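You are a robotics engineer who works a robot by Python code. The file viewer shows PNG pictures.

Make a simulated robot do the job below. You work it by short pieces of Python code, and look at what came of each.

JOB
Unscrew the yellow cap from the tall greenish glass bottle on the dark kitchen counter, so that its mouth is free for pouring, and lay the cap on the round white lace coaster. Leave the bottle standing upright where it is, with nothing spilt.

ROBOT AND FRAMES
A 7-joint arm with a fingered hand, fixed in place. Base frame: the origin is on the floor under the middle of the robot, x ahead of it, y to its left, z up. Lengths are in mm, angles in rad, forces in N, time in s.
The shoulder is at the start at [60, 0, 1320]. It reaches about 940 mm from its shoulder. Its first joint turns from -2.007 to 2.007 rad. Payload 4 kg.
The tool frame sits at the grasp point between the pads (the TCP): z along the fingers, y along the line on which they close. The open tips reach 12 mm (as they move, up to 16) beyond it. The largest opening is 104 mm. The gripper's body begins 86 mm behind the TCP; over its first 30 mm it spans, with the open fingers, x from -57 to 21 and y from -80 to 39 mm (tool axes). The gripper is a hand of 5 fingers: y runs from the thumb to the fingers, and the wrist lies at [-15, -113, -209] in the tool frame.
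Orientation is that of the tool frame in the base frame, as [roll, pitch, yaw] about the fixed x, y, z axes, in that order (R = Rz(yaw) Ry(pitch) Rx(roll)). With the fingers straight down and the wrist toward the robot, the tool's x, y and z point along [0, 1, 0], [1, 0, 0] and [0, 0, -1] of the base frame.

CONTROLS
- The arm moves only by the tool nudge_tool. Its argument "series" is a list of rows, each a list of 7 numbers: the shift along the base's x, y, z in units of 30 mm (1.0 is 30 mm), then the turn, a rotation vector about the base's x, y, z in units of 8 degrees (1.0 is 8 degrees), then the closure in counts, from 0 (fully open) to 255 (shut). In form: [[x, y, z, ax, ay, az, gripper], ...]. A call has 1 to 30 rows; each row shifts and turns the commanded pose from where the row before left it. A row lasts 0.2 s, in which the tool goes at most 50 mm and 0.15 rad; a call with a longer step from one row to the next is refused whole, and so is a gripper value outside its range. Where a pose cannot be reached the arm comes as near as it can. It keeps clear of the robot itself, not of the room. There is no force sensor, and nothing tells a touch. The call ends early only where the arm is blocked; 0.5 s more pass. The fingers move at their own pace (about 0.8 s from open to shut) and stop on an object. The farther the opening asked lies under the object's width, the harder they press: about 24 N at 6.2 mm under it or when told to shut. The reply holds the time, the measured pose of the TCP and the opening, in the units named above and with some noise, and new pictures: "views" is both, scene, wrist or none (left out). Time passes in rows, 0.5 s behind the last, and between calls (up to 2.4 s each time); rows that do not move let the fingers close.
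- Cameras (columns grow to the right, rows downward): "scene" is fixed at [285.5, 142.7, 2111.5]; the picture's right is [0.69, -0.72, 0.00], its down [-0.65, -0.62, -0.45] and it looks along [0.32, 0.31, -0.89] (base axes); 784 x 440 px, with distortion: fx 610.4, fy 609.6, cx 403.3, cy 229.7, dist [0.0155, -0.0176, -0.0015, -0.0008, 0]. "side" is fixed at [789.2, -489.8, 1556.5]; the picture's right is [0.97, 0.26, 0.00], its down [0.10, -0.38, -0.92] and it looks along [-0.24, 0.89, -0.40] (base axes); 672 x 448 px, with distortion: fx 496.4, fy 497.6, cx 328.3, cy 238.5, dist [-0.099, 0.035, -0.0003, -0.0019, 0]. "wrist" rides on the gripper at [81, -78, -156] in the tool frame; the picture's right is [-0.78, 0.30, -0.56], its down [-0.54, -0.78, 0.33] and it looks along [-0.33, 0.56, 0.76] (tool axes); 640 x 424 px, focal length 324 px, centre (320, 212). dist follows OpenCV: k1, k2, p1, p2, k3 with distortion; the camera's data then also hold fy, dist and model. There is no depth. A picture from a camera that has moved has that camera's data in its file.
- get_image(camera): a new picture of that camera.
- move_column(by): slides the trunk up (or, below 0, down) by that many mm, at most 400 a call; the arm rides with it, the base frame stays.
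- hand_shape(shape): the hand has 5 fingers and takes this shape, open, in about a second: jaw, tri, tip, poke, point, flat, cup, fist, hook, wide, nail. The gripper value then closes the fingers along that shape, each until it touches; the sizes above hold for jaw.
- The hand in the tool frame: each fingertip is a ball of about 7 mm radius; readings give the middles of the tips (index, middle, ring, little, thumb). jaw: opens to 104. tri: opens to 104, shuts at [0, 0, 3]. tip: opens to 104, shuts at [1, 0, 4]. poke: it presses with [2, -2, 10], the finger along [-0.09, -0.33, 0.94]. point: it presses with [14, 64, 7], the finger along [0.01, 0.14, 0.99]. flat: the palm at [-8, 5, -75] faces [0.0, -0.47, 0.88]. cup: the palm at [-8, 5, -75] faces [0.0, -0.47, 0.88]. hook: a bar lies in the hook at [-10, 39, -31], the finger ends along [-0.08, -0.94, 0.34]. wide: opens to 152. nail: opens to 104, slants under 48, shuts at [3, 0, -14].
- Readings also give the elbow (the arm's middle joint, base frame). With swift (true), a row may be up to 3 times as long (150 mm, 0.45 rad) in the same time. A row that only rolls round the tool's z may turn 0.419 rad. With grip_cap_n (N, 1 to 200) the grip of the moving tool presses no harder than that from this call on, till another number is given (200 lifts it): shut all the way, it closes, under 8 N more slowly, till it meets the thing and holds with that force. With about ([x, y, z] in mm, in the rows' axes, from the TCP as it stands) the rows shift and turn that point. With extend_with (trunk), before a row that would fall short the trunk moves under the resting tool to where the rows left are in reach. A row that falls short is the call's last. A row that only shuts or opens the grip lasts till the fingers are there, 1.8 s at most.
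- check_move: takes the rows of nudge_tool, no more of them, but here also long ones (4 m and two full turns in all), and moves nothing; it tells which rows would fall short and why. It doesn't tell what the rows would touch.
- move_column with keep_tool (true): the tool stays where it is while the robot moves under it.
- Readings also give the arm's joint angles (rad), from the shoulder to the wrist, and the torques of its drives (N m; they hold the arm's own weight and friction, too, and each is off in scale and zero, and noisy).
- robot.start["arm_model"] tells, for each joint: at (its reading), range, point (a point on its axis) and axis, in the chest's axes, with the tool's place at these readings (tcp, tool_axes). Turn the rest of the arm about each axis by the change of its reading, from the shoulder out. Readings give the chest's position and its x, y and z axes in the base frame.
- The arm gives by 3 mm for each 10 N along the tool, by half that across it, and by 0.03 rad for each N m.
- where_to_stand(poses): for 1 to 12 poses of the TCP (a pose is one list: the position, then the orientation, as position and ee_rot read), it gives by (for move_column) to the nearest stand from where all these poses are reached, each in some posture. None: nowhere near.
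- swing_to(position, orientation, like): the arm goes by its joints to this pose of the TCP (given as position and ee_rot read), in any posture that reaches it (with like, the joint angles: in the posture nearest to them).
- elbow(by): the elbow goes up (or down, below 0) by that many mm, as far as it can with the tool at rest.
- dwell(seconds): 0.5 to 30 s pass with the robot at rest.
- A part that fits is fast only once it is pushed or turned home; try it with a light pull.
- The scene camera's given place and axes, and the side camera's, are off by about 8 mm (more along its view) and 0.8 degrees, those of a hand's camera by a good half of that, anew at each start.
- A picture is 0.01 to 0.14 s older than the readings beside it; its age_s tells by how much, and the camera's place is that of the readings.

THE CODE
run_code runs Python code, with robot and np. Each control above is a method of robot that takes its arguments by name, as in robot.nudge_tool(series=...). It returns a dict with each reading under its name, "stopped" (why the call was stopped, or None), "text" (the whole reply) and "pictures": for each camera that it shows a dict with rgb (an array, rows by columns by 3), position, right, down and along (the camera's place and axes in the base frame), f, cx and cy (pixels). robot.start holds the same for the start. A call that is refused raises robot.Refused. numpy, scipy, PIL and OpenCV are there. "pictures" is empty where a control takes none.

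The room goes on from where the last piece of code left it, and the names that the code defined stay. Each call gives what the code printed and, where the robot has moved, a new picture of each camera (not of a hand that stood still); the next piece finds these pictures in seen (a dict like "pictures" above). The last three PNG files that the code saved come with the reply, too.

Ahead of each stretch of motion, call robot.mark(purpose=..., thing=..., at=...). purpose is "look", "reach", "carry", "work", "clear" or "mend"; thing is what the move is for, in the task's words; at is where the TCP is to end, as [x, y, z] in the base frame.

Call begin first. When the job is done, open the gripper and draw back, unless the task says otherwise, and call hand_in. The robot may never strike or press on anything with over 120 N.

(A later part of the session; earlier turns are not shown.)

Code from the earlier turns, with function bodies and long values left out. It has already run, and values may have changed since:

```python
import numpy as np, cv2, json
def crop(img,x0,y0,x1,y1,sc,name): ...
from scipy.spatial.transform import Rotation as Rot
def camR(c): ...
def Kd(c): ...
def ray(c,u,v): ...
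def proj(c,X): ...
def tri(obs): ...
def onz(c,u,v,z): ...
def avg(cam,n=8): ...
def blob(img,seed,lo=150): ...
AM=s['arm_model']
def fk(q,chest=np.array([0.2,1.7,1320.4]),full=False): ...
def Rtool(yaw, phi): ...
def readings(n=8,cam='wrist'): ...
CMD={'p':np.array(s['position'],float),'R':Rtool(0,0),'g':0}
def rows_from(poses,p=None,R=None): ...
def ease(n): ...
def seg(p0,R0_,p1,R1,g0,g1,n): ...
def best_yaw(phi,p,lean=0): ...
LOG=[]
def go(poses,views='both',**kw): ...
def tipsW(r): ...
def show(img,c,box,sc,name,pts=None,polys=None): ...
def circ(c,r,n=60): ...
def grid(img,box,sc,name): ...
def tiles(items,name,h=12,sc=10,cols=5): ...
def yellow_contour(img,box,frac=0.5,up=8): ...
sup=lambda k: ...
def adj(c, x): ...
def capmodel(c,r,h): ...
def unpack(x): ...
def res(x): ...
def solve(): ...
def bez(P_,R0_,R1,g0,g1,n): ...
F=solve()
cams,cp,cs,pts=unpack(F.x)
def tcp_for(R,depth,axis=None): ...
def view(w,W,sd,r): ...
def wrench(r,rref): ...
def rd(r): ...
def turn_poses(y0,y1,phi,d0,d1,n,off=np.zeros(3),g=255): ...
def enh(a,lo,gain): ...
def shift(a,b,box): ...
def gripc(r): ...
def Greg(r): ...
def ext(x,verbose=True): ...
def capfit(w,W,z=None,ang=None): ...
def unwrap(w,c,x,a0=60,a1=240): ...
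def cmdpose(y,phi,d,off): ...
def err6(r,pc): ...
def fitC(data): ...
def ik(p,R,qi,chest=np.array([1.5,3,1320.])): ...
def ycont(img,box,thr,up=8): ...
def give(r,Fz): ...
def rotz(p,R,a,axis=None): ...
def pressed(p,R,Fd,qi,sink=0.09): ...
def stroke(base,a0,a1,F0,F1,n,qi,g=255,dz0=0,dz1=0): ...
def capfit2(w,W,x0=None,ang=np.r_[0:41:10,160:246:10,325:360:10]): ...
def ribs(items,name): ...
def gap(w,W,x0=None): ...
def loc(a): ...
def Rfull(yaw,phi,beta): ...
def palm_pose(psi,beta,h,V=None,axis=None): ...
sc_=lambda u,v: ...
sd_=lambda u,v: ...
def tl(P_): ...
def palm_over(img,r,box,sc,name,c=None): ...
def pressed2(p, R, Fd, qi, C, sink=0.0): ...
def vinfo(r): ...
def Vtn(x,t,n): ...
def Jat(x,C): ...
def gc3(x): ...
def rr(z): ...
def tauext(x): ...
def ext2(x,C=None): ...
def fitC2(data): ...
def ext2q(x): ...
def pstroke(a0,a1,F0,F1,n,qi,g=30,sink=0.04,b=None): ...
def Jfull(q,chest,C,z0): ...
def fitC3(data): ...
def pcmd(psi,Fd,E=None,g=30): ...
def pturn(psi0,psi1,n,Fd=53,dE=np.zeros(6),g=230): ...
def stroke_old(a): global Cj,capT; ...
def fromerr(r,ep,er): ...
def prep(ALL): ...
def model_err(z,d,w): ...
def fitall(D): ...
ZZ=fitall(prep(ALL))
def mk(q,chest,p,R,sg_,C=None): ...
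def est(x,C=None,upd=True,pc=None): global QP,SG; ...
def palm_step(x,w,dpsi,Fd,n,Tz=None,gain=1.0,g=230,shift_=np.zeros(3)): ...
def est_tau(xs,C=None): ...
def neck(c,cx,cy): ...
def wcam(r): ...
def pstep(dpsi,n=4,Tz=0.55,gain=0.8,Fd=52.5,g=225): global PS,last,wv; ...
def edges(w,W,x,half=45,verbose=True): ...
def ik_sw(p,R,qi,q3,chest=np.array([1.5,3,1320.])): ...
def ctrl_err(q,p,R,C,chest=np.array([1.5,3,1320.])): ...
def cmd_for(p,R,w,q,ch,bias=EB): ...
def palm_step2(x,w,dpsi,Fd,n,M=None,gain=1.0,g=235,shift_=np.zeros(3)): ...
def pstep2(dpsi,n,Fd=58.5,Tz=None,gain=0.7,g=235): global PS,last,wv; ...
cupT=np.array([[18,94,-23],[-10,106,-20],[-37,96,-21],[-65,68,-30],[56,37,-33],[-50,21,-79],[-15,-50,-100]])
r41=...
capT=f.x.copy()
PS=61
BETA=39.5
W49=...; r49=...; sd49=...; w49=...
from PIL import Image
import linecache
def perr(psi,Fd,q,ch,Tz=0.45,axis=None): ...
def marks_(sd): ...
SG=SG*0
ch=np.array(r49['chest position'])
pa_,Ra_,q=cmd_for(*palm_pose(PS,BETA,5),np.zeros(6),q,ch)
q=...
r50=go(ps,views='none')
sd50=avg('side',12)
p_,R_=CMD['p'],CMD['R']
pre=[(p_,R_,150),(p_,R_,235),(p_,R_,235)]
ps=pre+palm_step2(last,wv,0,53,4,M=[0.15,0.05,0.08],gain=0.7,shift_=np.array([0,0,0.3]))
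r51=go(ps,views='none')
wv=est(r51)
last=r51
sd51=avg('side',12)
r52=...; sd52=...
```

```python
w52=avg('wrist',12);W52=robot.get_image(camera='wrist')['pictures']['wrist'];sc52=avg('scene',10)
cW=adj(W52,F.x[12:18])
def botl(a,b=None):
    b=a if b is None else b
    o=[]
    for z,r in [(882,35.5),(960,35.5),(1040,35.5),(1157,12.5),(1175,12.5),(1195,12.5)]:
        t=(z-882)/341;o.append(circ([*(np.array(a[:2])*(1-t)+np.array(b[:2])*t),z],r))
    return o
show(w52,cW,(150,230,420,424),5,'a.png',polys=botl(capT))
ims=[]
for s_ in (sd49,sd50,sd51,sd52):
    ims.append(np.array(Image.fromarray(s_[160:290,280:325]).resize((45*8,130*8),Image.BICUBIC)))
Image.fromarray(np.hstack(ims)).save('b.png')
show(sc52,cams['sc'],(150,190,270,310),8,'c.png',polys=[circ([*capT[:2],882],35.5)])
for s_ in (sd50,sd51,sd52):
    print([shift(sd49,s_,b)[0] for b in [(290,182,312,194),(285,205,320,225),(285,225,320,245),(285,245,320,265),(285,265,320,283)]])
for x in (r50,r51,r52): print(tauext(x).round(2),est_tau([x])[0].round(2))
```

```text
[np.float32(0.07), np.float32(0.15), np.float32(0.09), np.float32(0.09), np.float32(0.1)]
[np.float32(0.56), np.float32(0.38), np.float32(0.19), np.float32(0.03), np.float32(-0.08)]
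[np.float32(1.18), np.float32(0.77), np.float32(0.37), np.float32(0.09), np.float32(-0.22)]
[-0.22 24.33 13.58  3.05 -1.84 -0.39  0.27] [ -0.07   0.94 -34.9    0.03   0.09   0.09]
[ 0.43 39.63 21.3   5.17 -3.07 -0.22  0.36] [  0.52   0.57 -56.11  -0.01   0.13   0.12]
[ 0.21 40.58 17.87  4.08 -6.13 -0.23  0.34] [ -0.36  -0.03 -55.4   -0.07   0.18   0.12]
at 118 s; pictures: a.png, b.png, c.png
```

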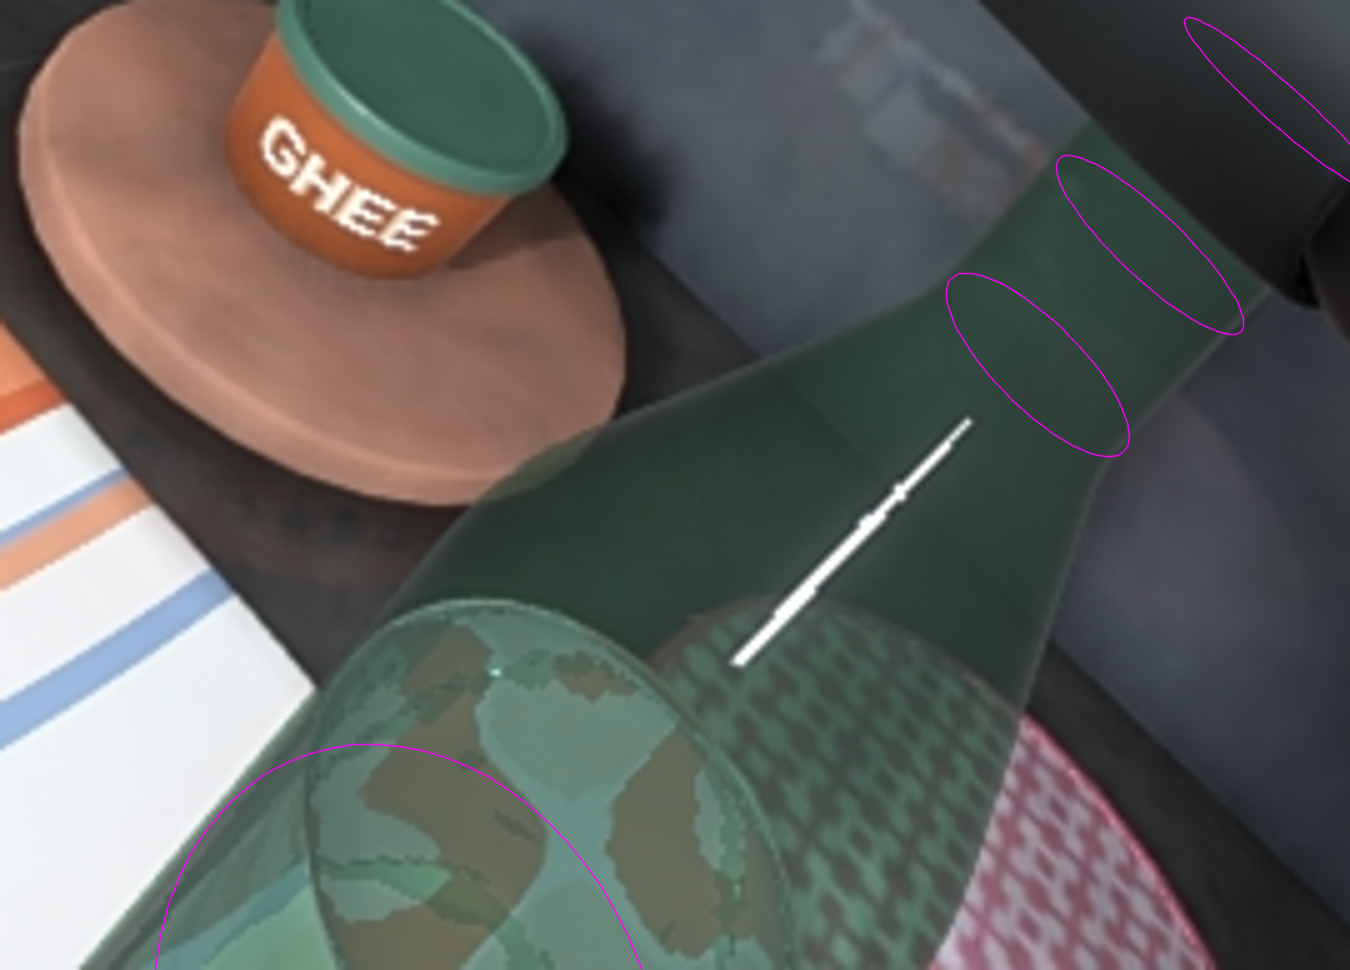

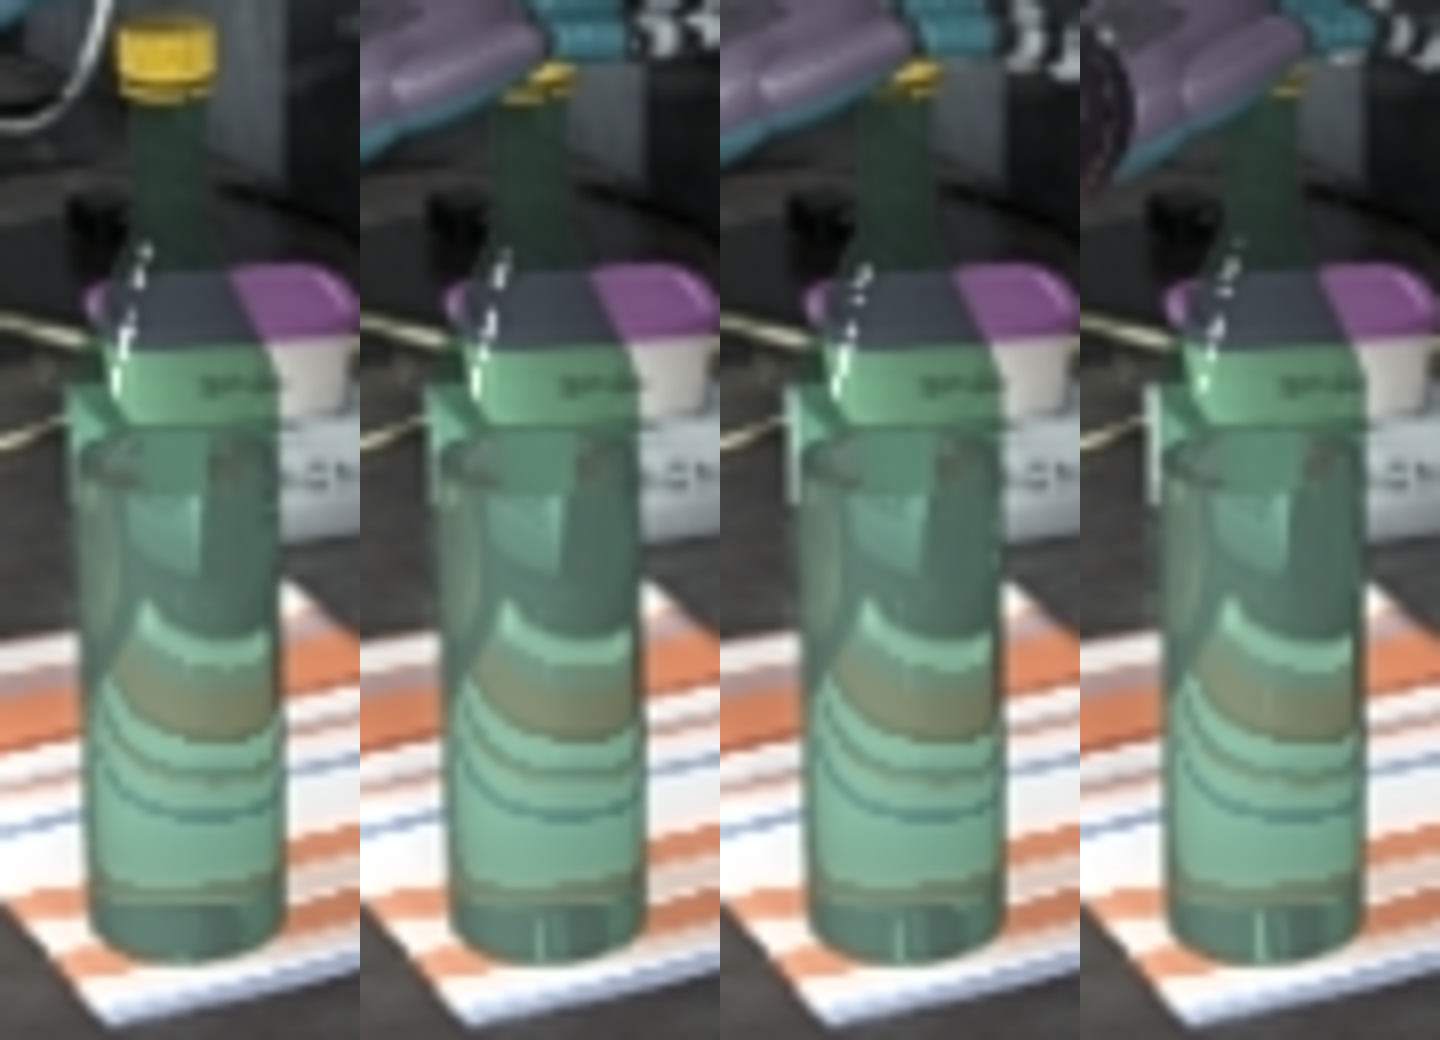

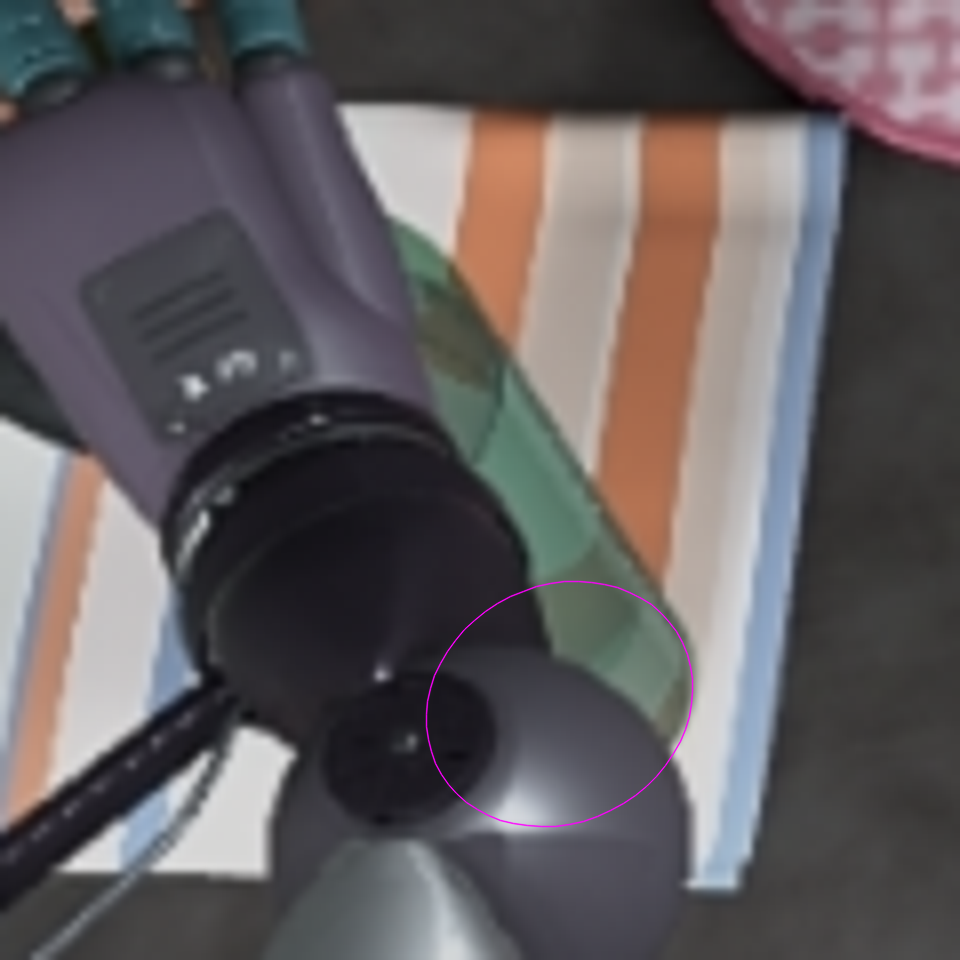

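```python
def pstep3(dpsi,n,Fd,sh,Tz=None):
    global last,wv,PS
    M=wv[3:].copy()
    if Tz is not None: M[2]=Tz
    ps=palm_step2(last,wv,dpsi,Fd,n,M=M,gain=0.0,shift_=np.array(sh,float))
    x=go(ps,views='none');vinfo(x);wv=est(x);last=x;PS+=dpsi
    s_=avg('side',10);marks_(s_);print('  tauext',tauext(x).round(2),est_tau([x])[0].round(2))
    print('  lean',[float(shift(sd49,s_,b)[0]) for b in [(290,182,312,194),(285,205,320,225),(285,225,320,245),(285,245,320,265),(285,265,320,283)]])
    return x,s_
r53,sd53=pstep3(13,5,54,[-2.2,-4.8,0],Tz=0.3)
```

```text
controller error 27.9
stopped None t 119.8 pos [354.3, 776.8, 1150.9] err [-2.2 -2.6 34.1] roterr [ 0.0087 -0.0383 -0.0042] open 14.6
 q [-1.477, 1.63, -1.382, 0.817, -0.265, -0.857, 1.559] tau [1.28, 18.53, 10.03, 3.77, -7.14, -0.26, 0.07] chest [-2.5, -3.6, 1324.0] elbow [92.7, 349.4, 1303.0]
 tips [[14.5, 65.5, -2.7], [-9.1, 74.9, 3.0], [-34.4, 75.9, -5.8], [-60.1, 59.6, -23.3], [45.5, 45.2, -38.0]]
  V-cap [ 2.   2.7 -1.7] cap x,t,n -20.5 26.5 -6.2 beta 38.8 roll -0.5
   wrench on cap [ -0.63  -3.1  -52.57  -0.4    0.08   0.24]
  foot [-0.11  0.04] shoulder [0.35 0.02] towel [0.05 0.02] [-0.02 -0.  ]
  tauext [ 0.25 41.95 12.73  3.83 -8.09 -0.13  0.28] [ -1.05  -2.49 -53.81  -0.02   0.05   0.11]
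  lean [0.4300000071525574, 0.3400000035762787, 0.11999999731779099, -0.05999999865889549, -0.11999999731779099]
at 120 s; pictures: scene, wrist, side
```

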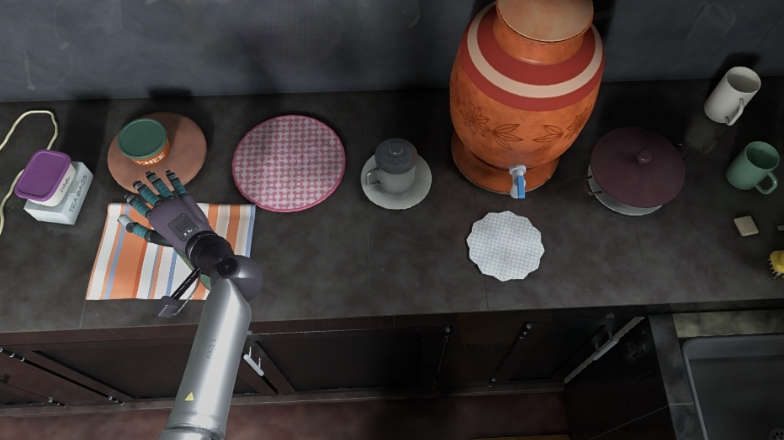

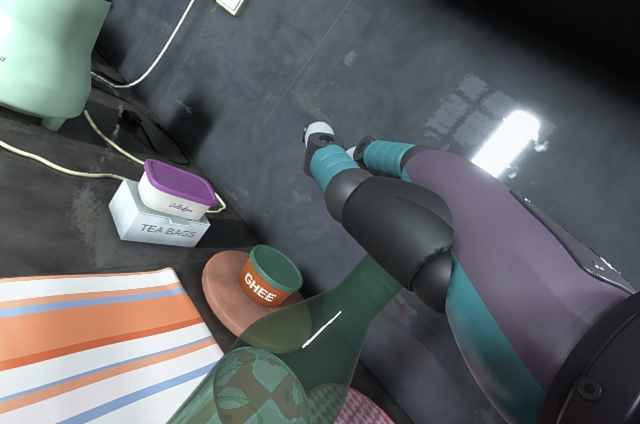

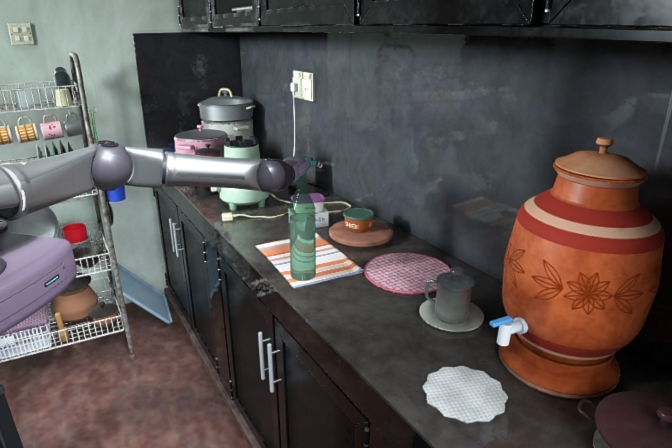

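```python
r54,sd54=pstep3(17,6,53,[-1.0,-2.4,0],Tz=0.25)
if r54['stopped'] is None:
    q=np.array(r54['joint angles']);ch=np.array(r54['chest position'])
    ps=palm_step2(last,wv,0,2,5,M=[0.1,0,0.05],gain=1.0,shift_=np.array([0,0,0]))
    pf,Rf,_=cmd_for(*palm_pose(PS,BETA,1.0),[0,0,-2,0,0,0],q,ch)
    dp=pf-ps[-1][0];print('end offset to nominal',dp.round(1),Rot.from_matrix(Rf@ps[-1][1].T).as_rotvec().round(3))
    print(np.round([p for p,R,g in ps]-CMD['p'],1))
```

```text
controller error 27.3
stopped None t 121.5 pos [351.6, 767.9, 1152.8] err [ 0.6 -1.8 36. ] roterr [ 0.0273 -0.0394 -0.0037] open 14.9
 q [-1.251, 1.649, -1.393, 0.517, -0.323, -1.08, 1.541] tau [1.62, 20.31, 2.66, 4.43, -8.68, 0.06, 0.05] chest [-2.1, -3.6, 1324.0] elbow [172.0, 329.8, 1295.2]
 tips [[14.5, 65.5, -2.7], [-9.1, 74.9, 3.0], [-35.1, 76.8, -6.9], [-60.1, 59.6, -23.3], [45.5, 45.2, -38.0]]
  V-cap [3.3 1.3 0.1] cap x,t,n -18.9 28.4 -3.9 beta 38.7 roll -0.7
   wrench on cap [  0.17  -1.25 -54.4   -0.29   0.01   0.21]
  foot [-0.1  0.1] shoulder [ 0.58 -0.02] towel [ 0.08 -0.02] [-0.02 -0.  ]
  tauext [ 0.61 44.78  3.25  4.68 -9.76  0.25  0.26] [ -0.31  -2.35 -55.12   0.02   0.04   0.03]
  lean [2.869999885559082, 0.36000001430511475, 0.15000000596046448, -0.05000000074505806, -0.10000000149011612]
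   controller error 1.5
end offset to nominal [2.2 4.2 0.2] [ 0.021 -0.013 -0.02 ]
[[-0.5 -0.9  5.2]
 [-1.2 -2.1 12.8]
 [-1.9 -3.6 21.5]
 [-2.5 -4.8 29.2]
 [-3.  -5.6 34.3]]
at 122 s; pictures: scene, wrist, side
```

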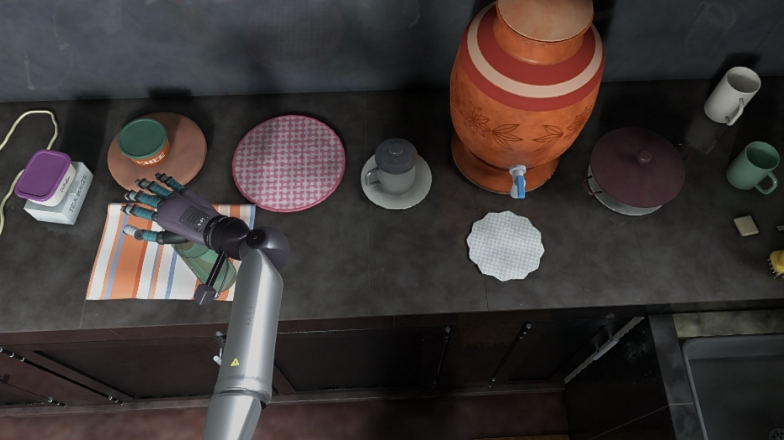

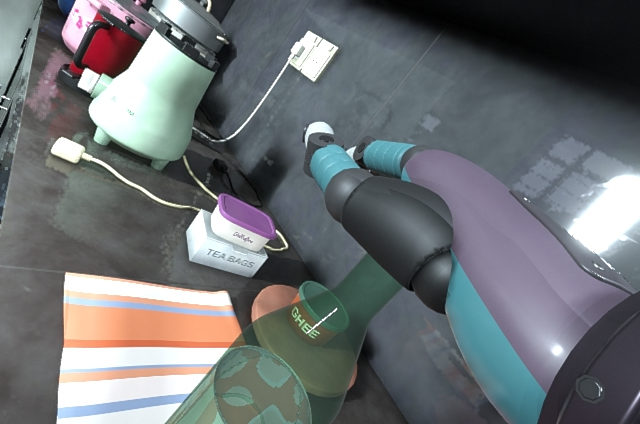

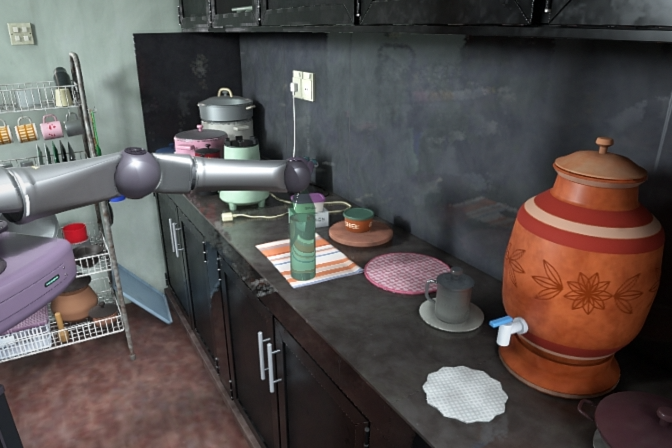

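```python
pf2=pf-0.25*dp
ps=[(p,R,g) for (p,R,_),g in zip(seg(CMD['p'],CMD['R'],pf2,Rf,0,0,5),[225,205,180,150,120])]
hs=[6,15,24,32,37,40,40,40];pss=[104,104,101,95,87,78,70,66];gs=[90,60,30,10,0,0,0,0]
for h,psi,g in zip(hs,pss,gs):
    p_,R_=palm_pose(psi,BETA,h);ps.append((p_+np.array([1,-0.3,-1.2])*max(0,1-h/30),R_,g))
rw=np.array(rows_from(ps));print(np.linalg.norm(rw[:,3:6],axis=1).max()*np.radians(8),np.linalg.norm(rw[:,:3],axis=1).max()*30)
```

```text
0.15707963267948968 9.471083540848987
at 122 s; pictures: none, as the robot has not moved
```

```python
ps=ps[:5]
pss=[104,104,101,95,87,79,72,68]
for h,psi,g in zip(hs,pss,gs):
    p_,R_=palm_pose(psi,BETA,h);ps.append((p_+np.array([1,-0.3,-1.2])*max(0,1-h/30),R_,g))
print(robot.check_move(series=rows_from(ps))['text'][:60])
robot.mark(purpose='clear',thing='yellow cap',at=[float(a) for a in ps[-1][0]])
r55=go(ps,views='none');PS=68;vinfo(r55)
w55=avg('wrist',20);W55=robot.get_image(camera='wrist')['pictures']['wrist'];sd55=avg('side',12);marks_(sd55)
show(w55,adj(W55,F.x[12:18]),(290,250,430,370),7,'a.png',polys=[circ(capT,16.1),circ(capT-[0,0,16.1],16.1),circ(capT-[0,0,21.3],16.1)])
edges(w55,W55,capT+[0,0,1.5]);edges(w49,W49,capT+[0,0,1.5])
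Image.fromarray(np.hstack([np.array(Image.fromarray(w[245:330,335:420]).resize((765,765),Image.BICUBIC)) for w in (w49,w55)])).save('b.png')
```

```text
every row is in reach
fingertips at the last pose, as now be
stopped None t 124.7 pos [360.4, 781.8, 1191.7] err [ 0.3  0.4 -0.9] roterr [-0.      0.0022 -0.0036] open 59.8
 q [-1.676, 1.515, -1.367, 1.005, -0.389, -0.499, 1.71] tau [1.12, -24.44, -4.58, -1.27, 0.63, 0.03, -0.18] chest [1.1, 4.2, 1313.5] elbow [23.3, 348.1, 1333.0]
 tips [[18.9, 97.0, -26.7], [-9.5, 109.3, -22.4], [-37.4, 101.0, -28.1], [-64.8, 73.6, -35.9], [54.2, 41.3, -34.4]]
  V-cap [ 0.4  0.4 39. ] cap x,t,n -22.3 20.7 34.1 beta 39.5 roll -0.1
  foot [ 0.04 -0.02] shoulder [0.27 0.  ] towel [-0.02  0.  ] [ 0.02 -0.01]
el 17.6 [[16.44, 22.23], [16.6, 22.32], [16.65, 22.39], [16.77, 22.48], [16.82, 22.58]] [5.79, 5.72, 5.74, 5.71, 5.76]
el 18.1 [[15.63, 20.98], [15.7, 21.04], [15.72, 21.08], [15.76, 21.11], [15.78, 21.1]] [5.35, 5.34, 5.36, 5.35, 5.32]
at 125 s; pictures: scene, wrist, side, a.png, b.png
```

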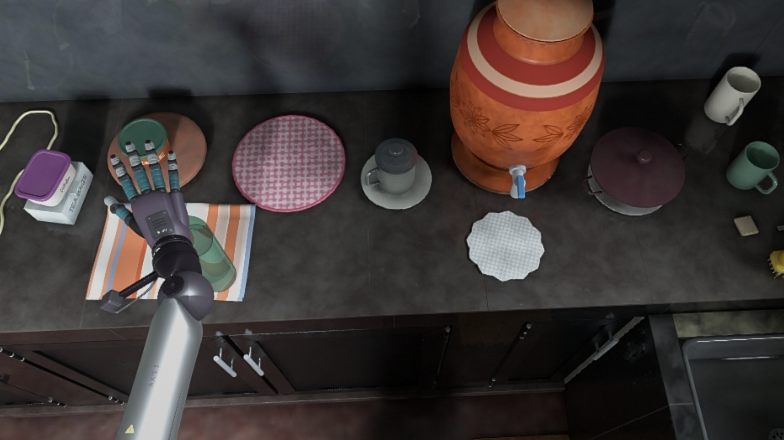

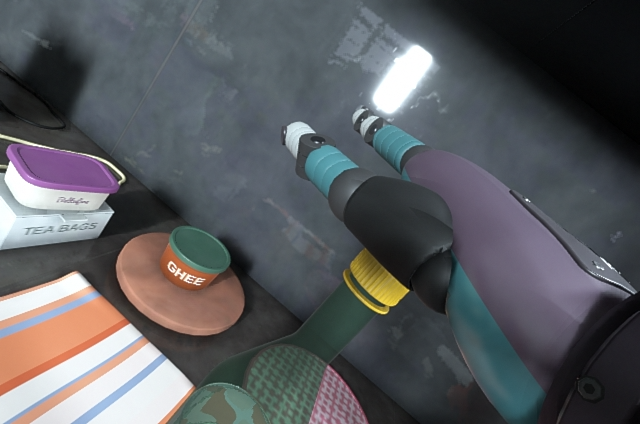

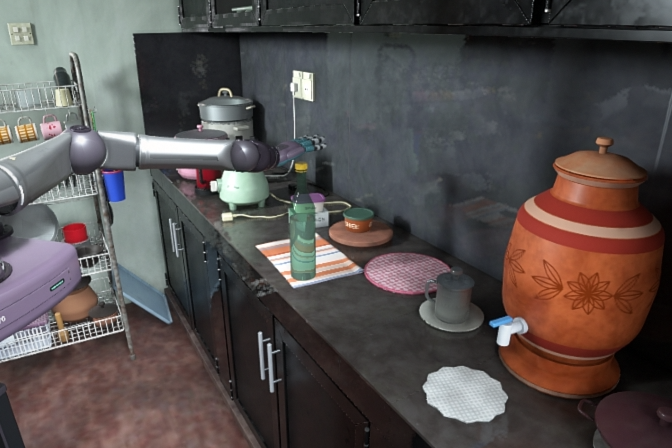

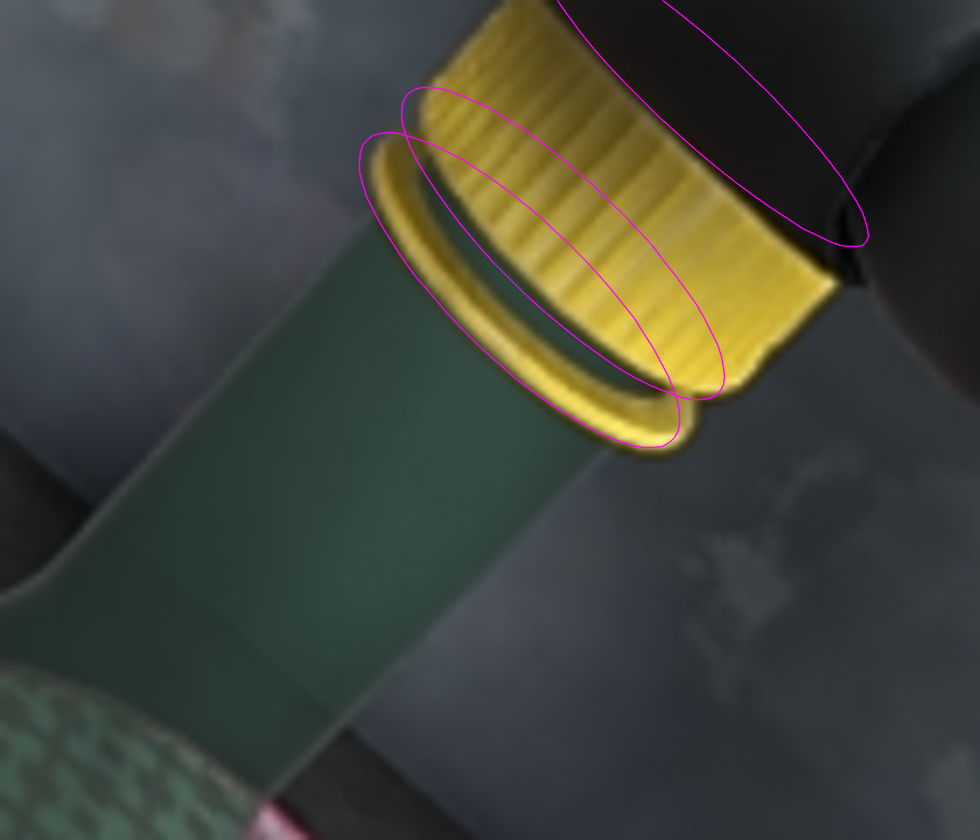

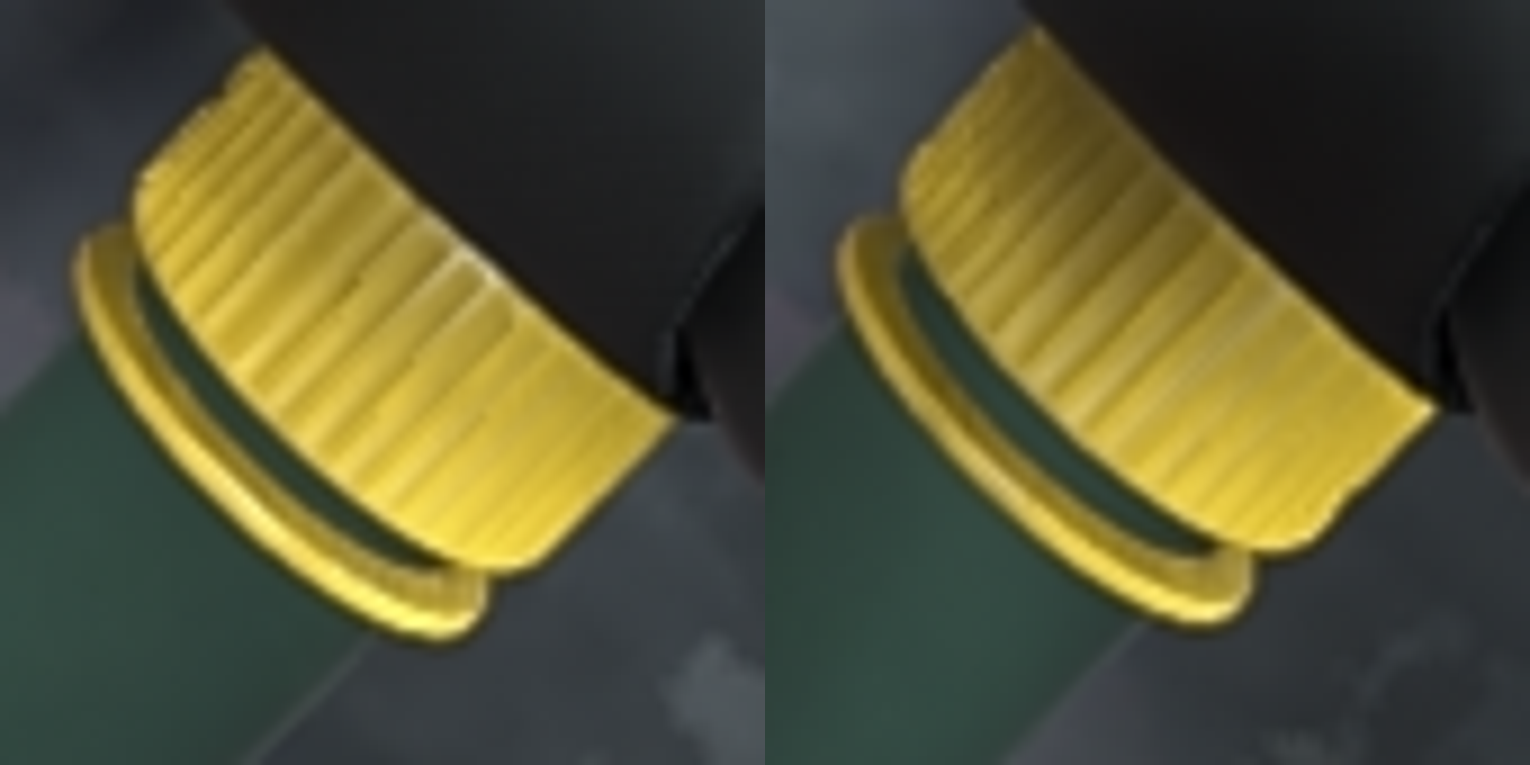

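```python
for i,x in enumerate(LOG):
    R_=Rot.from_euler('xyz',x['ee_rot']).as_matrix();y_=R_[:,1];T_=tipsW(x)
    yaw=np.degrees(np.arctan2(y_[1],y_[0]))
    m_=(T_[0]+T_[1])/2-T_[4]
    print(i,x['clock'],x['shape'],'yaw %.1f'%yaw,'tipyaw %.1f'%np.degrees(np.arctan2(m_[1],m_[0])),'idx-mid %.1f'%np.degrees(np.arctan2(*(T_[0]-T_[1])[1::-1])),'open',x['opening'],x['position'],'thumb',x['fingertips'][4],'q2tau',x['joint torques'][1])
```

```text
0 5.0 tri yaw -11.8 tipyaw -11.6 idx-mid 84.0 open 101.6 [426.1, 591.0, 1276.3] thumb [-0.1, -60.4, 1.7] q2tau -21.23
1 7.4 tri yaw -11.9 tipyaw -11.6 idx-mid 75.9 open 63.1 [523.4, 609.7, 1222.3] thumb [-0.5, -38.9, 2.2] q2tau -24.94
2 10.5 tri yaw -11.8 tipyaw -11.1 idx-mid 81.0 open 24.6 [523.5, 611.6, 1219.3] thumb [-0.2, -18.0, 1.8] q2tau -25.35
3 11.3 tri yaw -11.8 tipyaw -11.1 idx-mid 79.2 open 24.7 [523.5, 612.1, 1218.7] thumb [-0.2, -18.0, 1.8] q2tau -18.35
4 12.7 tri yaw -11.7 tipyaw -11.8 idx-mid 79.3 open 25.1 [522.1, 612.0, 1216.7] thumb [0.3, -18.0, 2.0] q2tau -7.6
5 14.5 tri yaw 12.7 tipyaw 0.9 idx-mid 96.1 open 25.5 [524.2, 610.2, 1215.4] thumb [7.5, -17.6, 1.7] q2tau -8.59
6 15.5 tri yaw 12.8 tipyaw 0.3 idx-mid 90.4 open 26.0 [525.3, 611.0, 1212.9] thumb [7.5, -17.6, 1.7] q2tau -0.1
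7 16.9 tri yaw 27.7 tipyaw 7.5 idx-mid 95.7 open 26.0 [526.3, 609.8, 1209.7] thumb [12.4, -16.9, 1.3] q2tau -1.8
8 17.6 tri yaw 27.8 tipyaw 7.8 idx-mid 99.6 open 24.8 [527.8, 609.1, 1210.7] thumb [12.4, -16.9, 1.3] q2tau -12.36
9 18.6 tri yaw 27.9 tipyaw 11.7 idx-mid 102.2 open 23.4 [525.3, 608.1, 1214.1] thumb [11.1, -17.7, 2.1] q2tau -23.98
10 22.5 tri yaw 51.8 tipyaw 50.7 idx-mid 143.8 open 57.2 [523.0, 610.8, 1219.5] thumb [0.1, -36.9, 1.6] q2tau -24.74
11 24.6 tri yaw 51.8 tipyaw 51.2 idx-mid 155.1 open 26.6 [520.7, 613.9, 1220.3] thumb [0.7, -18.4, 2.7] q2tau -24.44
12 25.8 tri yaw 51.7 tipyaw 52.1 idx-mid 151.5 open 26.3 [517.7, 612.6, 1215.9] thumb [-2.1, -18.2, 1.7] q2tau -10.08
13 27.3 tri yaw 65.5 tipyaw 65.8 idx-mid 165.4 open 26.3 [517.2, 610.1, 1214.9] thumb [-1.5, -18.1, 2.6] q2tau -8.23
14 28.6 tri yaw 79.3 tipyaw 75.6 idx-mid 172.1 open 26.2 [518.9, 610.1, 1214.9] thumb [0.8, -17.6, 2.6] q2tau -8.36
15 32.3 tri yaw 70.5 tipyaw 70.7 idx-mid 161.3 open 98.0 [516.5, 604.6, 1275.2] thumb [-0.5, -59.4, 2.2] q2tau -21.41
16 36.0 cup yaw 28.0 tipyaw -16.1 idx-mid 139.4 open 29.0 [548.8, 643.8, 1230.3] thumb [52.8, 41.5, -34.5] q2tau -22.32
17 38.8 cup yaw 22.6 tipyaw -17.5 idx-mid 133.7 open 57.8 [519.0, 633.8, 1148.9] thumb [52.7, 40.2, -35.1] q2tau -21.28
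18 41.1 cup yaw 22.5 tipyaw -17.9 idx-mid 135.5 open 50.6 [530.3, 637.7, 1150.3] thumb [49.1, 43.8, -36.3] q2tau -17.69
19 42.5 cup yaw 23.8 tipyaw -19.8 idx-mid 135.8 open 45.3 [523.9, 636.2, 1147.7] thumb [53.1, 40.6, -34.6] q2tau -0.83
20 44.2 cup yaw 22.4 tipyaw -25.7 idx-mid 138.6 open 13.6 [530.6, 638.4, 1150.6] thumb [44.6, 47.5, -37.7] q2tau -1.16
21 45.3 cup yaw 22.1 tipyaw -25.1 idx-mid 140.7 open 13.6 [530.7, 638.9, 1150.2] thumb [44.6, 47.5, -37.7] q2tau 12.84
22 46.9 cup yaw 37.4 tipyaw -9.4 idx-mid 156.1 open 14.0 [524.4, 638.3, 1149.8] thumb [44.6, 47.5, -37.7] q2tau 10.82
23 48.8 cup yaw 58.1 tipyaw 10.4 idx-mid 176.0 open 14.4 [515.8, 639.9, 1150.0] thumb [44.6, 47.5, -37.7] q2tau 16.35
24 49.8 cup yaw 58.7 tipyaw 9.3 idx-mid 176.9 open 12.3 [519.6, 644.3, 1152.0] thumb [44.6, 47.5, -37.7] q2tau -13.85
25 52.7 cup yaw 58.0 tipyaw 6.6 idx-mid 179.1 open 6.8 [520.0, 640.5, 1150.0] thumb [52.8, 42.8, -34.9] q2tau 16.18
26 54.2 cup yaw 66.8 tipyaw 20.3 idx-mid -168.4 open 9.6 [516.2, 637.6, 1149.4] thumb [44.8, 46.2, -37.6] q2tau 15.54
27 55.5 cup yaw 75.6 tipyaw 29.3 idx-mid -161.3 open 9.6 [513.2, 634.3, 1148.9] thumb [44.8, 46.2, -37.6] q2tau 16.46
28 58.6 cup yaw 71.8 tipyaw 28.9 idx-mid -175.4 open 29.3 [513.3, 636.3, 1189.3] thumb [53.9, 39.9, -34.7] q2tau -23.02
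29 62.8 cup yaw 53.7 tipyaw 12.4 idx-mid 162.6 open 42.8 [522.3, 638.0, 1149.9] thumb [53.9, 39.9, -34.7] q2tau -3.95
30 64.9 cup yaw 54.1 tipyaw 7.9 idx-mid 170.9 open 11.3 [526.1, 642.6, 1151.4] thumb [44.4, 45.6, -36.4] q2tau -12.69
31 67.3 cup yaw 53.8 tipyaw 1.5 idx-mid 179.0 open 5.4 [524.1, 639.2, 1149.8] thumb [52.8, 42.4, -35.5] q2tau 13.96
32 68.8 cup yaw 67.9 tipyaw 16.2 idx-mid -169.3 open 5.3 [519.3, 636.6, 1148.9] thumb [52.3, 40.8, -35.3] q2tau 17.66
33 70.3 cup yaw 81.8 tipyaw 30.4 idx-mid -155.2 open 5.4 [515.3, 633.8, 1150.0] thumb [52.3, 40.8, -35.3] q2tau 19.16
34 72.7 cup yaw 82.4 tipyaw 41.6 idx-mid -167.6 open 60.0 [513.7, 627.9, 1199.1] thumb [53.5, 40.4, -35.4] q2tau -23.7
35 97.6 tri yaw 17.9 tipyaw 18.9 idx-mid 110.6 open 20.2 [533.2, 612.1, 1187.6] thumb [-0.5, -15.9, 2.5] q2tau -23.5
36 99.3 tri yaw 17.9 tipyaw 21.0 idx-mid 117.5 open 19.1 [534.5, 612.2, 1218.1] thumb [-1.2, -16.0, 1.5] q2tau -31.28
37 103.7 tri yaw 24.9 tipyaw 27.2 idx-mid 118.9 open 18.4 [379.3, 754.3, 1190.4] thumb [-0.4, -15.5, 2.0] q2tau -34.66
38 104.6 tri yaw 25.1 tipyaw 25.1 idx-mid 119.2 open 18.8 [375.0, 755.3, 1189.2] thumb [1.0, -16.0, 1.9] q2tau -23.45
39 107.9 tri yaw 24.9 tipyaw 24.8 idx-mid 113.1 open 77.7 [370.6, 752.8, 1267.2] thumb [0.5, -48.4, 3.4] q2tau -25.65
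40 114.5 cup yaw 61.3 tipyaw 18.9 idx-mid 171.3 open 41.4 [363.1, 782.9, 1149.8] thumb [52.3, 41.8, -34.8] q2tau 1.17
41 116.8 cup yaw 61.2 tipyaw 16.9 idx-mid 175.7 open 14.5 [366.0, 784.9, 1152.3] thumb [45.5, 45.2, -38.0] q2tau 16.78
42 118.4 cup yaw 74.8 tipyaw 30.5 idx-mid -170.3 open 14.5 [360.9, 784.9, 1151.7] thumb [45.5, 45.2, -38.0] q2tau 17.52
43 119.8 cup yaw 87.8 tipyaw 43.6 idx-mid -157.1 open 14.6 [354.3, 776.8, 1150.9] thumb [45.5, 45.2, -38.0] q2tau 18.53
44 121.5 cup yaw 104.6 tipyaw 60.7 idx-mid -140.1 open 14.9 [351.6, 767.9, 1152.8] thumb [45.5, 45.2, -38.0] q2tau 20.31
45 124.7 cup yaw 67.7 tipyaw 25.3 idx-mid -178.9 open 59.8 [360.4, 781.8, 1191.7] thumb [54.2, 41.3, -34.4] q2tau -24.44
at 125 s; pictures: none, as the robot has not moved
```

```python
capT=np.array([375.6,758.2,1223.8]);capO=np.array([524.5,611.7,1222.1])
GC=np.array([-0.5,1.5,2.7])
lim=np.array(AM['range'])
def wd(p,R,ch=np.array([1.5,3,1320.])): return np.linalg.norm(p+R@[-15,-113,-209]-(ch+[60,0,0]))
for phi in (-25,-15):
  for name,ax,yaws,dep in [('towel',capT,[25,35,45,55,65],37),('home',capO,[-35,-25,-15,0,20,40,50,60,70],37),('home cap',capO,[-35,-25,-15,0,20,40,50,60,70],6)]:
    for yw in yaws:
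        R_=Rtool(yw,phi);p_=tcp_for(R_,dep,ax);o=[]
        for q3 in (-1.0,):
            qk,e=ik_sw(p_,R_,np.array([-1.2,1.1,q3,0.8,1.0,0.9,0.3]),q3);o.append((qk.round(2),round(e,1)))
        print(phi,name,yw,round(wd(p_,R_)),o)
```

```text
-25 towel 25 666 [(array([-1.44,  1.32, -1.  ,  0.61,  0.97,  0.71,  0.64]), np.float64(0.0))]
-25 towel 35 669 [(array([-1.39,  1.33, -1.  ,  0.58,  1.18,  0.74,  0.33]), np.float64(0.0))]
-25 towel 45 677 [(array([-1.31,  1.36, -1.  ,  0.5 ,  1.34,  0.82,  0.1 ]), np.float64(0.0))]
-25 towel 55 690 [(array([-1.2 ,  1.41, -1.  ,  0.31,  1.43,  0.92, -0.03]), np.float64(0.0))]
-25 towel 65 708 [(array([-1.04,  1.5 , -1.  ,  0.  ,  1.47,  1.02, -0.06]), np.float64(5.3))]
-25 home -35 669 [(array([-1.33,  1.33, -1.  ,  0.58,  0.28,  1.09,  1.82]), np.float64(0.0))]
-25 home -25 649 [(array([-1.38,  1.28, -1.  ,  0.76,  0.35,  0.88,  1.6 ]), np.float64(0.0))]
-25 home -15 632 [(array([-1.4 ,  1.24, -1.  ,  0.88,  0.49,  0.72,  1.33]), np.float64(0.0))]
-25 home 0 617 [(array([-1.38,  1.2 , -1.  ,  0.98,  0.84,  0.59,  0.79]), np.float64(0.0))]
-25 home 20 616 [(array([-1.29,  1.2 , -1.  ,  0.99,  1.34,  0.67,  0.06]), np.float64(0.0))]
-25 home 40 637 [(array([-1.16,  1.25, -1.  ,  0.85,  1.59,  0.9 , -0.37]), np.float64(0.0))]
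-25 home 50 655 [(array([-1.07,  1.29, -1.  ,  0.72,  1.64,  1.02, -0.48]), np.float64(0.0))]
-25 home 60 676 [(array([-0.97,  1.35, -1.  ,  0.51,  1.67,  1.15, -0.54]), np.float64(0.0))]
-25 home 70 700 [(array([-0.73,  1.5 , -1.  ,  0.  ,  1.66,  1.24, -0.43]), np.float64(0.6))]
-25 home cap -35 672 [(array([-1.32,  1.3 , -1.  ,  0.55,  0.27,  1.14,  1.79]), np.float64(0.0))]
-25 home cap -25 652 [(array([-1.37,  1.24, -1.  ,  0.73,  0.34,  0.93,  1.58]), np.float64(0.0))]
-25 home cap -15 635 [(array([-1.39,  1.19, -1.  ,  0.85,  0.47,  0.77,  1.32]), np.float64(0.0))]
-25 home cap 0 620 [(array([-1.37,  1.16, -1.  ,  0.96,  0.79,  0.64,  0.81]), np.float64(0.0))]
-25 home cap 20 619 [(array([-1.29,  1.15, -1.  ,  0.96,  1.27,  0.7 ,  0.11]), np.float64(0.0))]
-25 home cap 40 640 [(array([-1.15,  1.2 , -1.  ,  0.83,  1.53,  0.92, -0.32]), np.float64(0.0))]
-25 home cap 50 658 [(array([-1.07,  1.25, -1.  ,  0.69,  1.59,  1.05, -0.43]), np.float64(0.0))]
-25 home cap 60 679 [(array([-0.95,  1.32, -1.  ,  0.48,  1.63,  1.18, -0.49]), np.float64(0.0))]
-25 home cap 70 703 [(array([-0.73,  1.46, -1.  ,  0.  ,  1.65,  1.27, -0.4 ]), np.float64(1.9))]
-15 towel 25 691 [(array([-1.34,  1.4 , -1.  ,  0.29,  0.72,  0.94,  0.83]), np.float64(0.0))]
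-15 towel 35 688 [(array([-1.33,  1.38, -1.  ,  0.35,  0.89,  0.89,  0.55]), np.float64(0.0))]
-15 towel 45 689 [(array([-1.28,  1.39, -1.  ,  0.32,  1.05,  0.89,  0.29]), np.float64(0.0))]
-15 towel 55 696 [(array([-1.19,  1.43, -1.  ,  0.17,  1.17,  0.95,  0.12]), np.float64(0.0))]
-15 towel 65 707 [(array([-1.09,  1.48, -1.  ,  0.  ,  1.28,  1.01, -0.02]), np.float64(4.8))]
-15 home -35 704 [(array([-1.08,  1.48, -1.  ,  0.  ,  0.33,  1.5 ,  1.77]), np.float64(3.1))]
-15 home -25 683 [(array([-1.24,  1.36, -1.  ,  0.41,  0.35,  1.21,  1.55]), np.float64(0.0))]
-15 home -15 666 [(array([-1.3 ,  1.3 , -1.  ,  0.61,  0.42,  1.01,  1.32]), np.float64(0.0))]
-15 home 0 646 [(array([-1.33,  1.25, -1.  ,  0.78,  0.62,  0.81,  0.92]), np.float64(0.0))]
-15 home 20 635 [(array([-1.29,  1.22, -1.  ,  0.86,  1.01,  0.73,  0.28]), np.float64(0.0))]
-15 home 40 643 [(array([-1.2 ,  1.24, -1.  ,  0.81,  1.34,  0.85, -0.26]), np.float64(0.0))]
-15 home 50 654 [(array([-1.13,  1.26, -1.  ,  0.72,  1.45,  0.95, -0.44]), np.float64(0.0))]
-15 home 60 668 [(array([-1.05,  1.31, -1.  ,  0.59,  1.51,  1.06, -0.57]), np.float64(0.0))]
-15 home 70 686 [(array([-0.94,  1.37, -1.  ,  0.38,  1.56,  1.17, -0.64]), np.float64(0.0))]
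-15 home cap -35 707 [(array([-1.08,  1.44, -1.  ,  0.  ,  0.33,  1.53,  1.74]), np.float64(5.0))]
-15 home cap -25 687 [(array([-1.22,  1.33, -1.  ,  0.35,  0.35,  1.27,  1.53]), np.float64(0.0))]
-15 home cap -15 670 [(array([-1.29,  1.27, -1.  ,  0.57,  0.41,  1.06,  1.31]), np.float64(0.0))]
-15 home cap 0 650 [(array([-1.32,  1.21, -1.  ,  0.75,  0.59,  0.86,  0.92]), np.float64(0.0))]
-15 home cap 20 639 [(array([-1.28,  1.18, -1.  ,  0.83,  0.96,  0.77,  0.31]), np.float64(0.0))]
-15 home cap 40 647 [(array([-1.19,  1.2 , -1.  ,  0.78,  1.29,  0.89, -0.21]), np.float64(0.0))]
-15 home cap 50 657 [(array([-1.12,  1.23, -1.  ,  0.69,  1.4 ,  0.98, -0.4 ]), np.float64(0.0))]
-15 home cap 60 672 [(array([-1.03,  1.27, -1.  ,  0.56,  1.47,  1.1 , -0.52]), np.float64(0.0))]
-15 home cap 70 690 [(array([-0.91,  1.34, -1.  ,  0.32,  1.53,  1.21, -0.58]), np.float64(0.0))]
at 125 s; pictures: none, as the robot has not moved
```

```python
qa=np.array(r55['joint angles']);ch=np.array(r55['chest position'])
cup2=np.vstack([cupT,[[-22,33,-66],[-14,70,-40],[-33,65,-42]]])
for yw,dep in [(35,-45),(40,-45),(45,-45),(40,-35)]:
    Rk=Rtool(yw,-25);pk=tcp_for(Rk,dep,capT)
    qk,e=ik_sw(pk,Rk,np.array([-1.35,1.27,-1,0.5,1.2,0.85,0.25]),-1.1,ch);o=[]
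    for t in np.linspace(0,1,11):
        p_,R_=fk(qa+(qk-qa)*t,ch);Tt=cup2@R_.T+p_;near=np.linalg.norm(Tt[:,:2]-capT[:2],axis=1)<70
        o.append((int(Tt[:,2].min()-capT[2]),int(Tt[near,2].min()-capT[2]) if near.any() else None,int(((Tt-capT)@[.69,.72,0]).max())))
    camz=(pk+Rk@[81,-78,-156])[2]
    print(yw,dep,round(wd(pk,Rk,ch)),qk.round(2),round(e,1),camz.round(),o)
print(r41['text'][:900])
```

```text
35 -45 681 [-1.35  1.26 -1.1   0.45  1.17  0.92  0.43] 0.0 1447.0 [(17, 38, 75), (38, 55, 92), (56, 81, 108), (70, 99, 120), (79, None, 128), (86, None, 132), (82, None, 134), (67, None, 132), (54, None, 126), (46, 90, 115), (47, 98, 98)]
40 -45 684 [-1.31  1.27 -1.1   0.41  1.25  0.94  0.33] 0.0 1447.0 [(17, 38, 75), (38, 55, 94), (56, 81, 110), (69, 97, 123), (78, None, 132), (83, None, 137), (77, None, 139), (62, None, 138), (49, None, 132), (43, 86, 120), (47, 98, 101)]
45 -45 689 [-1.25  1.29 -1.1   0.34  1.32  0.98  0.25] 0.0 1447.0 [(17, 38, 75), (38, 55, 95), (55, 80, 113), (67, None, 127), (75, None, 137), (80, None, 143), (72, None, 146), (56, None, 145), (44, None, 138), (40, 83, 125), (47, 98, 103)]
40 -35 682 [-1.32  1.28 -1.1   0.43  1.26  0.93  0.31] 0.0 1437.0 [(17, 38, 75), (38, 54, 93), (54, 79, 109), (66, 94, 122), (74, None, 130), (79, None, 136), (72, None, 138), (55, None, 137), (41, None, 131), (34, 77, 119), (37, 88, 101)]
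clock: 75.9
position: [533.6, 611.5, 1269.4]
ee_rot: [-3.138, -0.434, 1.954]
opening: 60.0
shape: cup
fingertips: [[19.9, 99.2, -27.9], [-9.1, 107.8, -21.6], [-38.1, 100.0, -28.4], [-63.4, 77.7, -39.6], [53.5, 40.4, -35.4]]
joint angles: [-1.211, 1.072, -0.927, 0.866, 1.119, 0.777, 0.162]
joint torques: [1.24, -22.82, -2.17, -5.7, 0.16, -1.06, -0.22]
elbow: [168.7, 284.4, 1486.7]
trunk travel left (down, up): [-897.0, 93.0]
chest position: [2.3, 2.6, 1318.6]
chest axes: [[1.0, 0.0, -0.0013], [0.0, 1.0, -0.0026], [0.0013, 0.0026, 1.0]]
at 125 s; pictures: none, as the robot has not moved
```

```python
done=False
for yw,phi in [(37,-25),(33,-30),(28,-32)]:
    Rk=Rtool(yw,phi);pk=tcp_for(Rk,-45,capT)
    qk,e=ik_sw(pk,Rk,np.array([-1.35,1.27,-1,0.5,1.2,0.85,0.25]),-1.1,ch)
    robot.mark(purpose='reach',thing='glass bottle',at=[float(a) for a in tcp_for(Rtool(45,-25),37,capT)])
    try:
        r56=robot.swing_to(position=[float(a) for a in pk],orientation=[float(a) for a in Rot.from_matrix(Rk).as_euler('xyz')],like=[float(a) for a in qk])
        done=True;break
    except robot.Refused as ex_: print(yw,phi,'refused',ex_)
if done:
    CMD['p'],CMD['R'],CMD['g']=pk.copy(),Rk.copy(),0;rd(r56);print(r56['stopped'])
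    r57=robot.hand_shape(shape='tri');rd(r57)
    w57=avg('wrist',12);W57=robot.get_image(camera='wrist')['pictures']['wrist'];sd57=avg('side',12);marks_(sd57)
    show(w57,adj(W57,F.x[12:18]),(200,170,400,400),4,'a.png',polys=[circ(capT,16.1),circ(capT-[0,0,16],16.1),circ([*capT[:2],882],35)])
```

```text
t 128.3 pos [375.8, 756.0, 1270.6] err [ 1.  -0.7 -0.9] roterr [-0.0025  0.0045 -0.0012] open 59.8
 q [-1.339, 1.258, -1.129, 0.456, 1.243, 0.93, 0.377] tau [0.48, -26.11, -0.82, -2.9, 0.23, -1.3, -0.33] chest [1.2, 4.1, 1314.5]
 tips [[18.9, 97.0, -26.7], [-9.5, 109.3, -22.4], [-37.4, 101.0, -28.1], [-64.8, 73.6, -35.9], [54.2, 41.3, -34.4]]
None
t 129.2 pos [375.5, 756.0, 1270.7] err [ 0.7 -0.7 -0.8] roterr [-0.0014  0.003  -0.001 ] open 97.8
 q [-1.34, 1.257, -1.129, 0.457, 1.243, 0.93, 0.375] tau [0.87, -25.57, -1.1, -3.96, 0.12, -1.08, -0.23] chest [1.2, 4.1, 1314.5]
 tips [[7.7, 56.5, 3.5], [-8.4, 60.8, 4.2], [-25.5, -7.3, -50.5], [-36.9, -8.8, -56.8], [5.5, -54.4, 3.3]]
  foot [ 0.04 -0.01] shoulder [0.27 0.02] towel [ 0.06 -0.04] [ 0.01 -0.01]
at 142 s; pictures: scene, wrist, side, a.png
```

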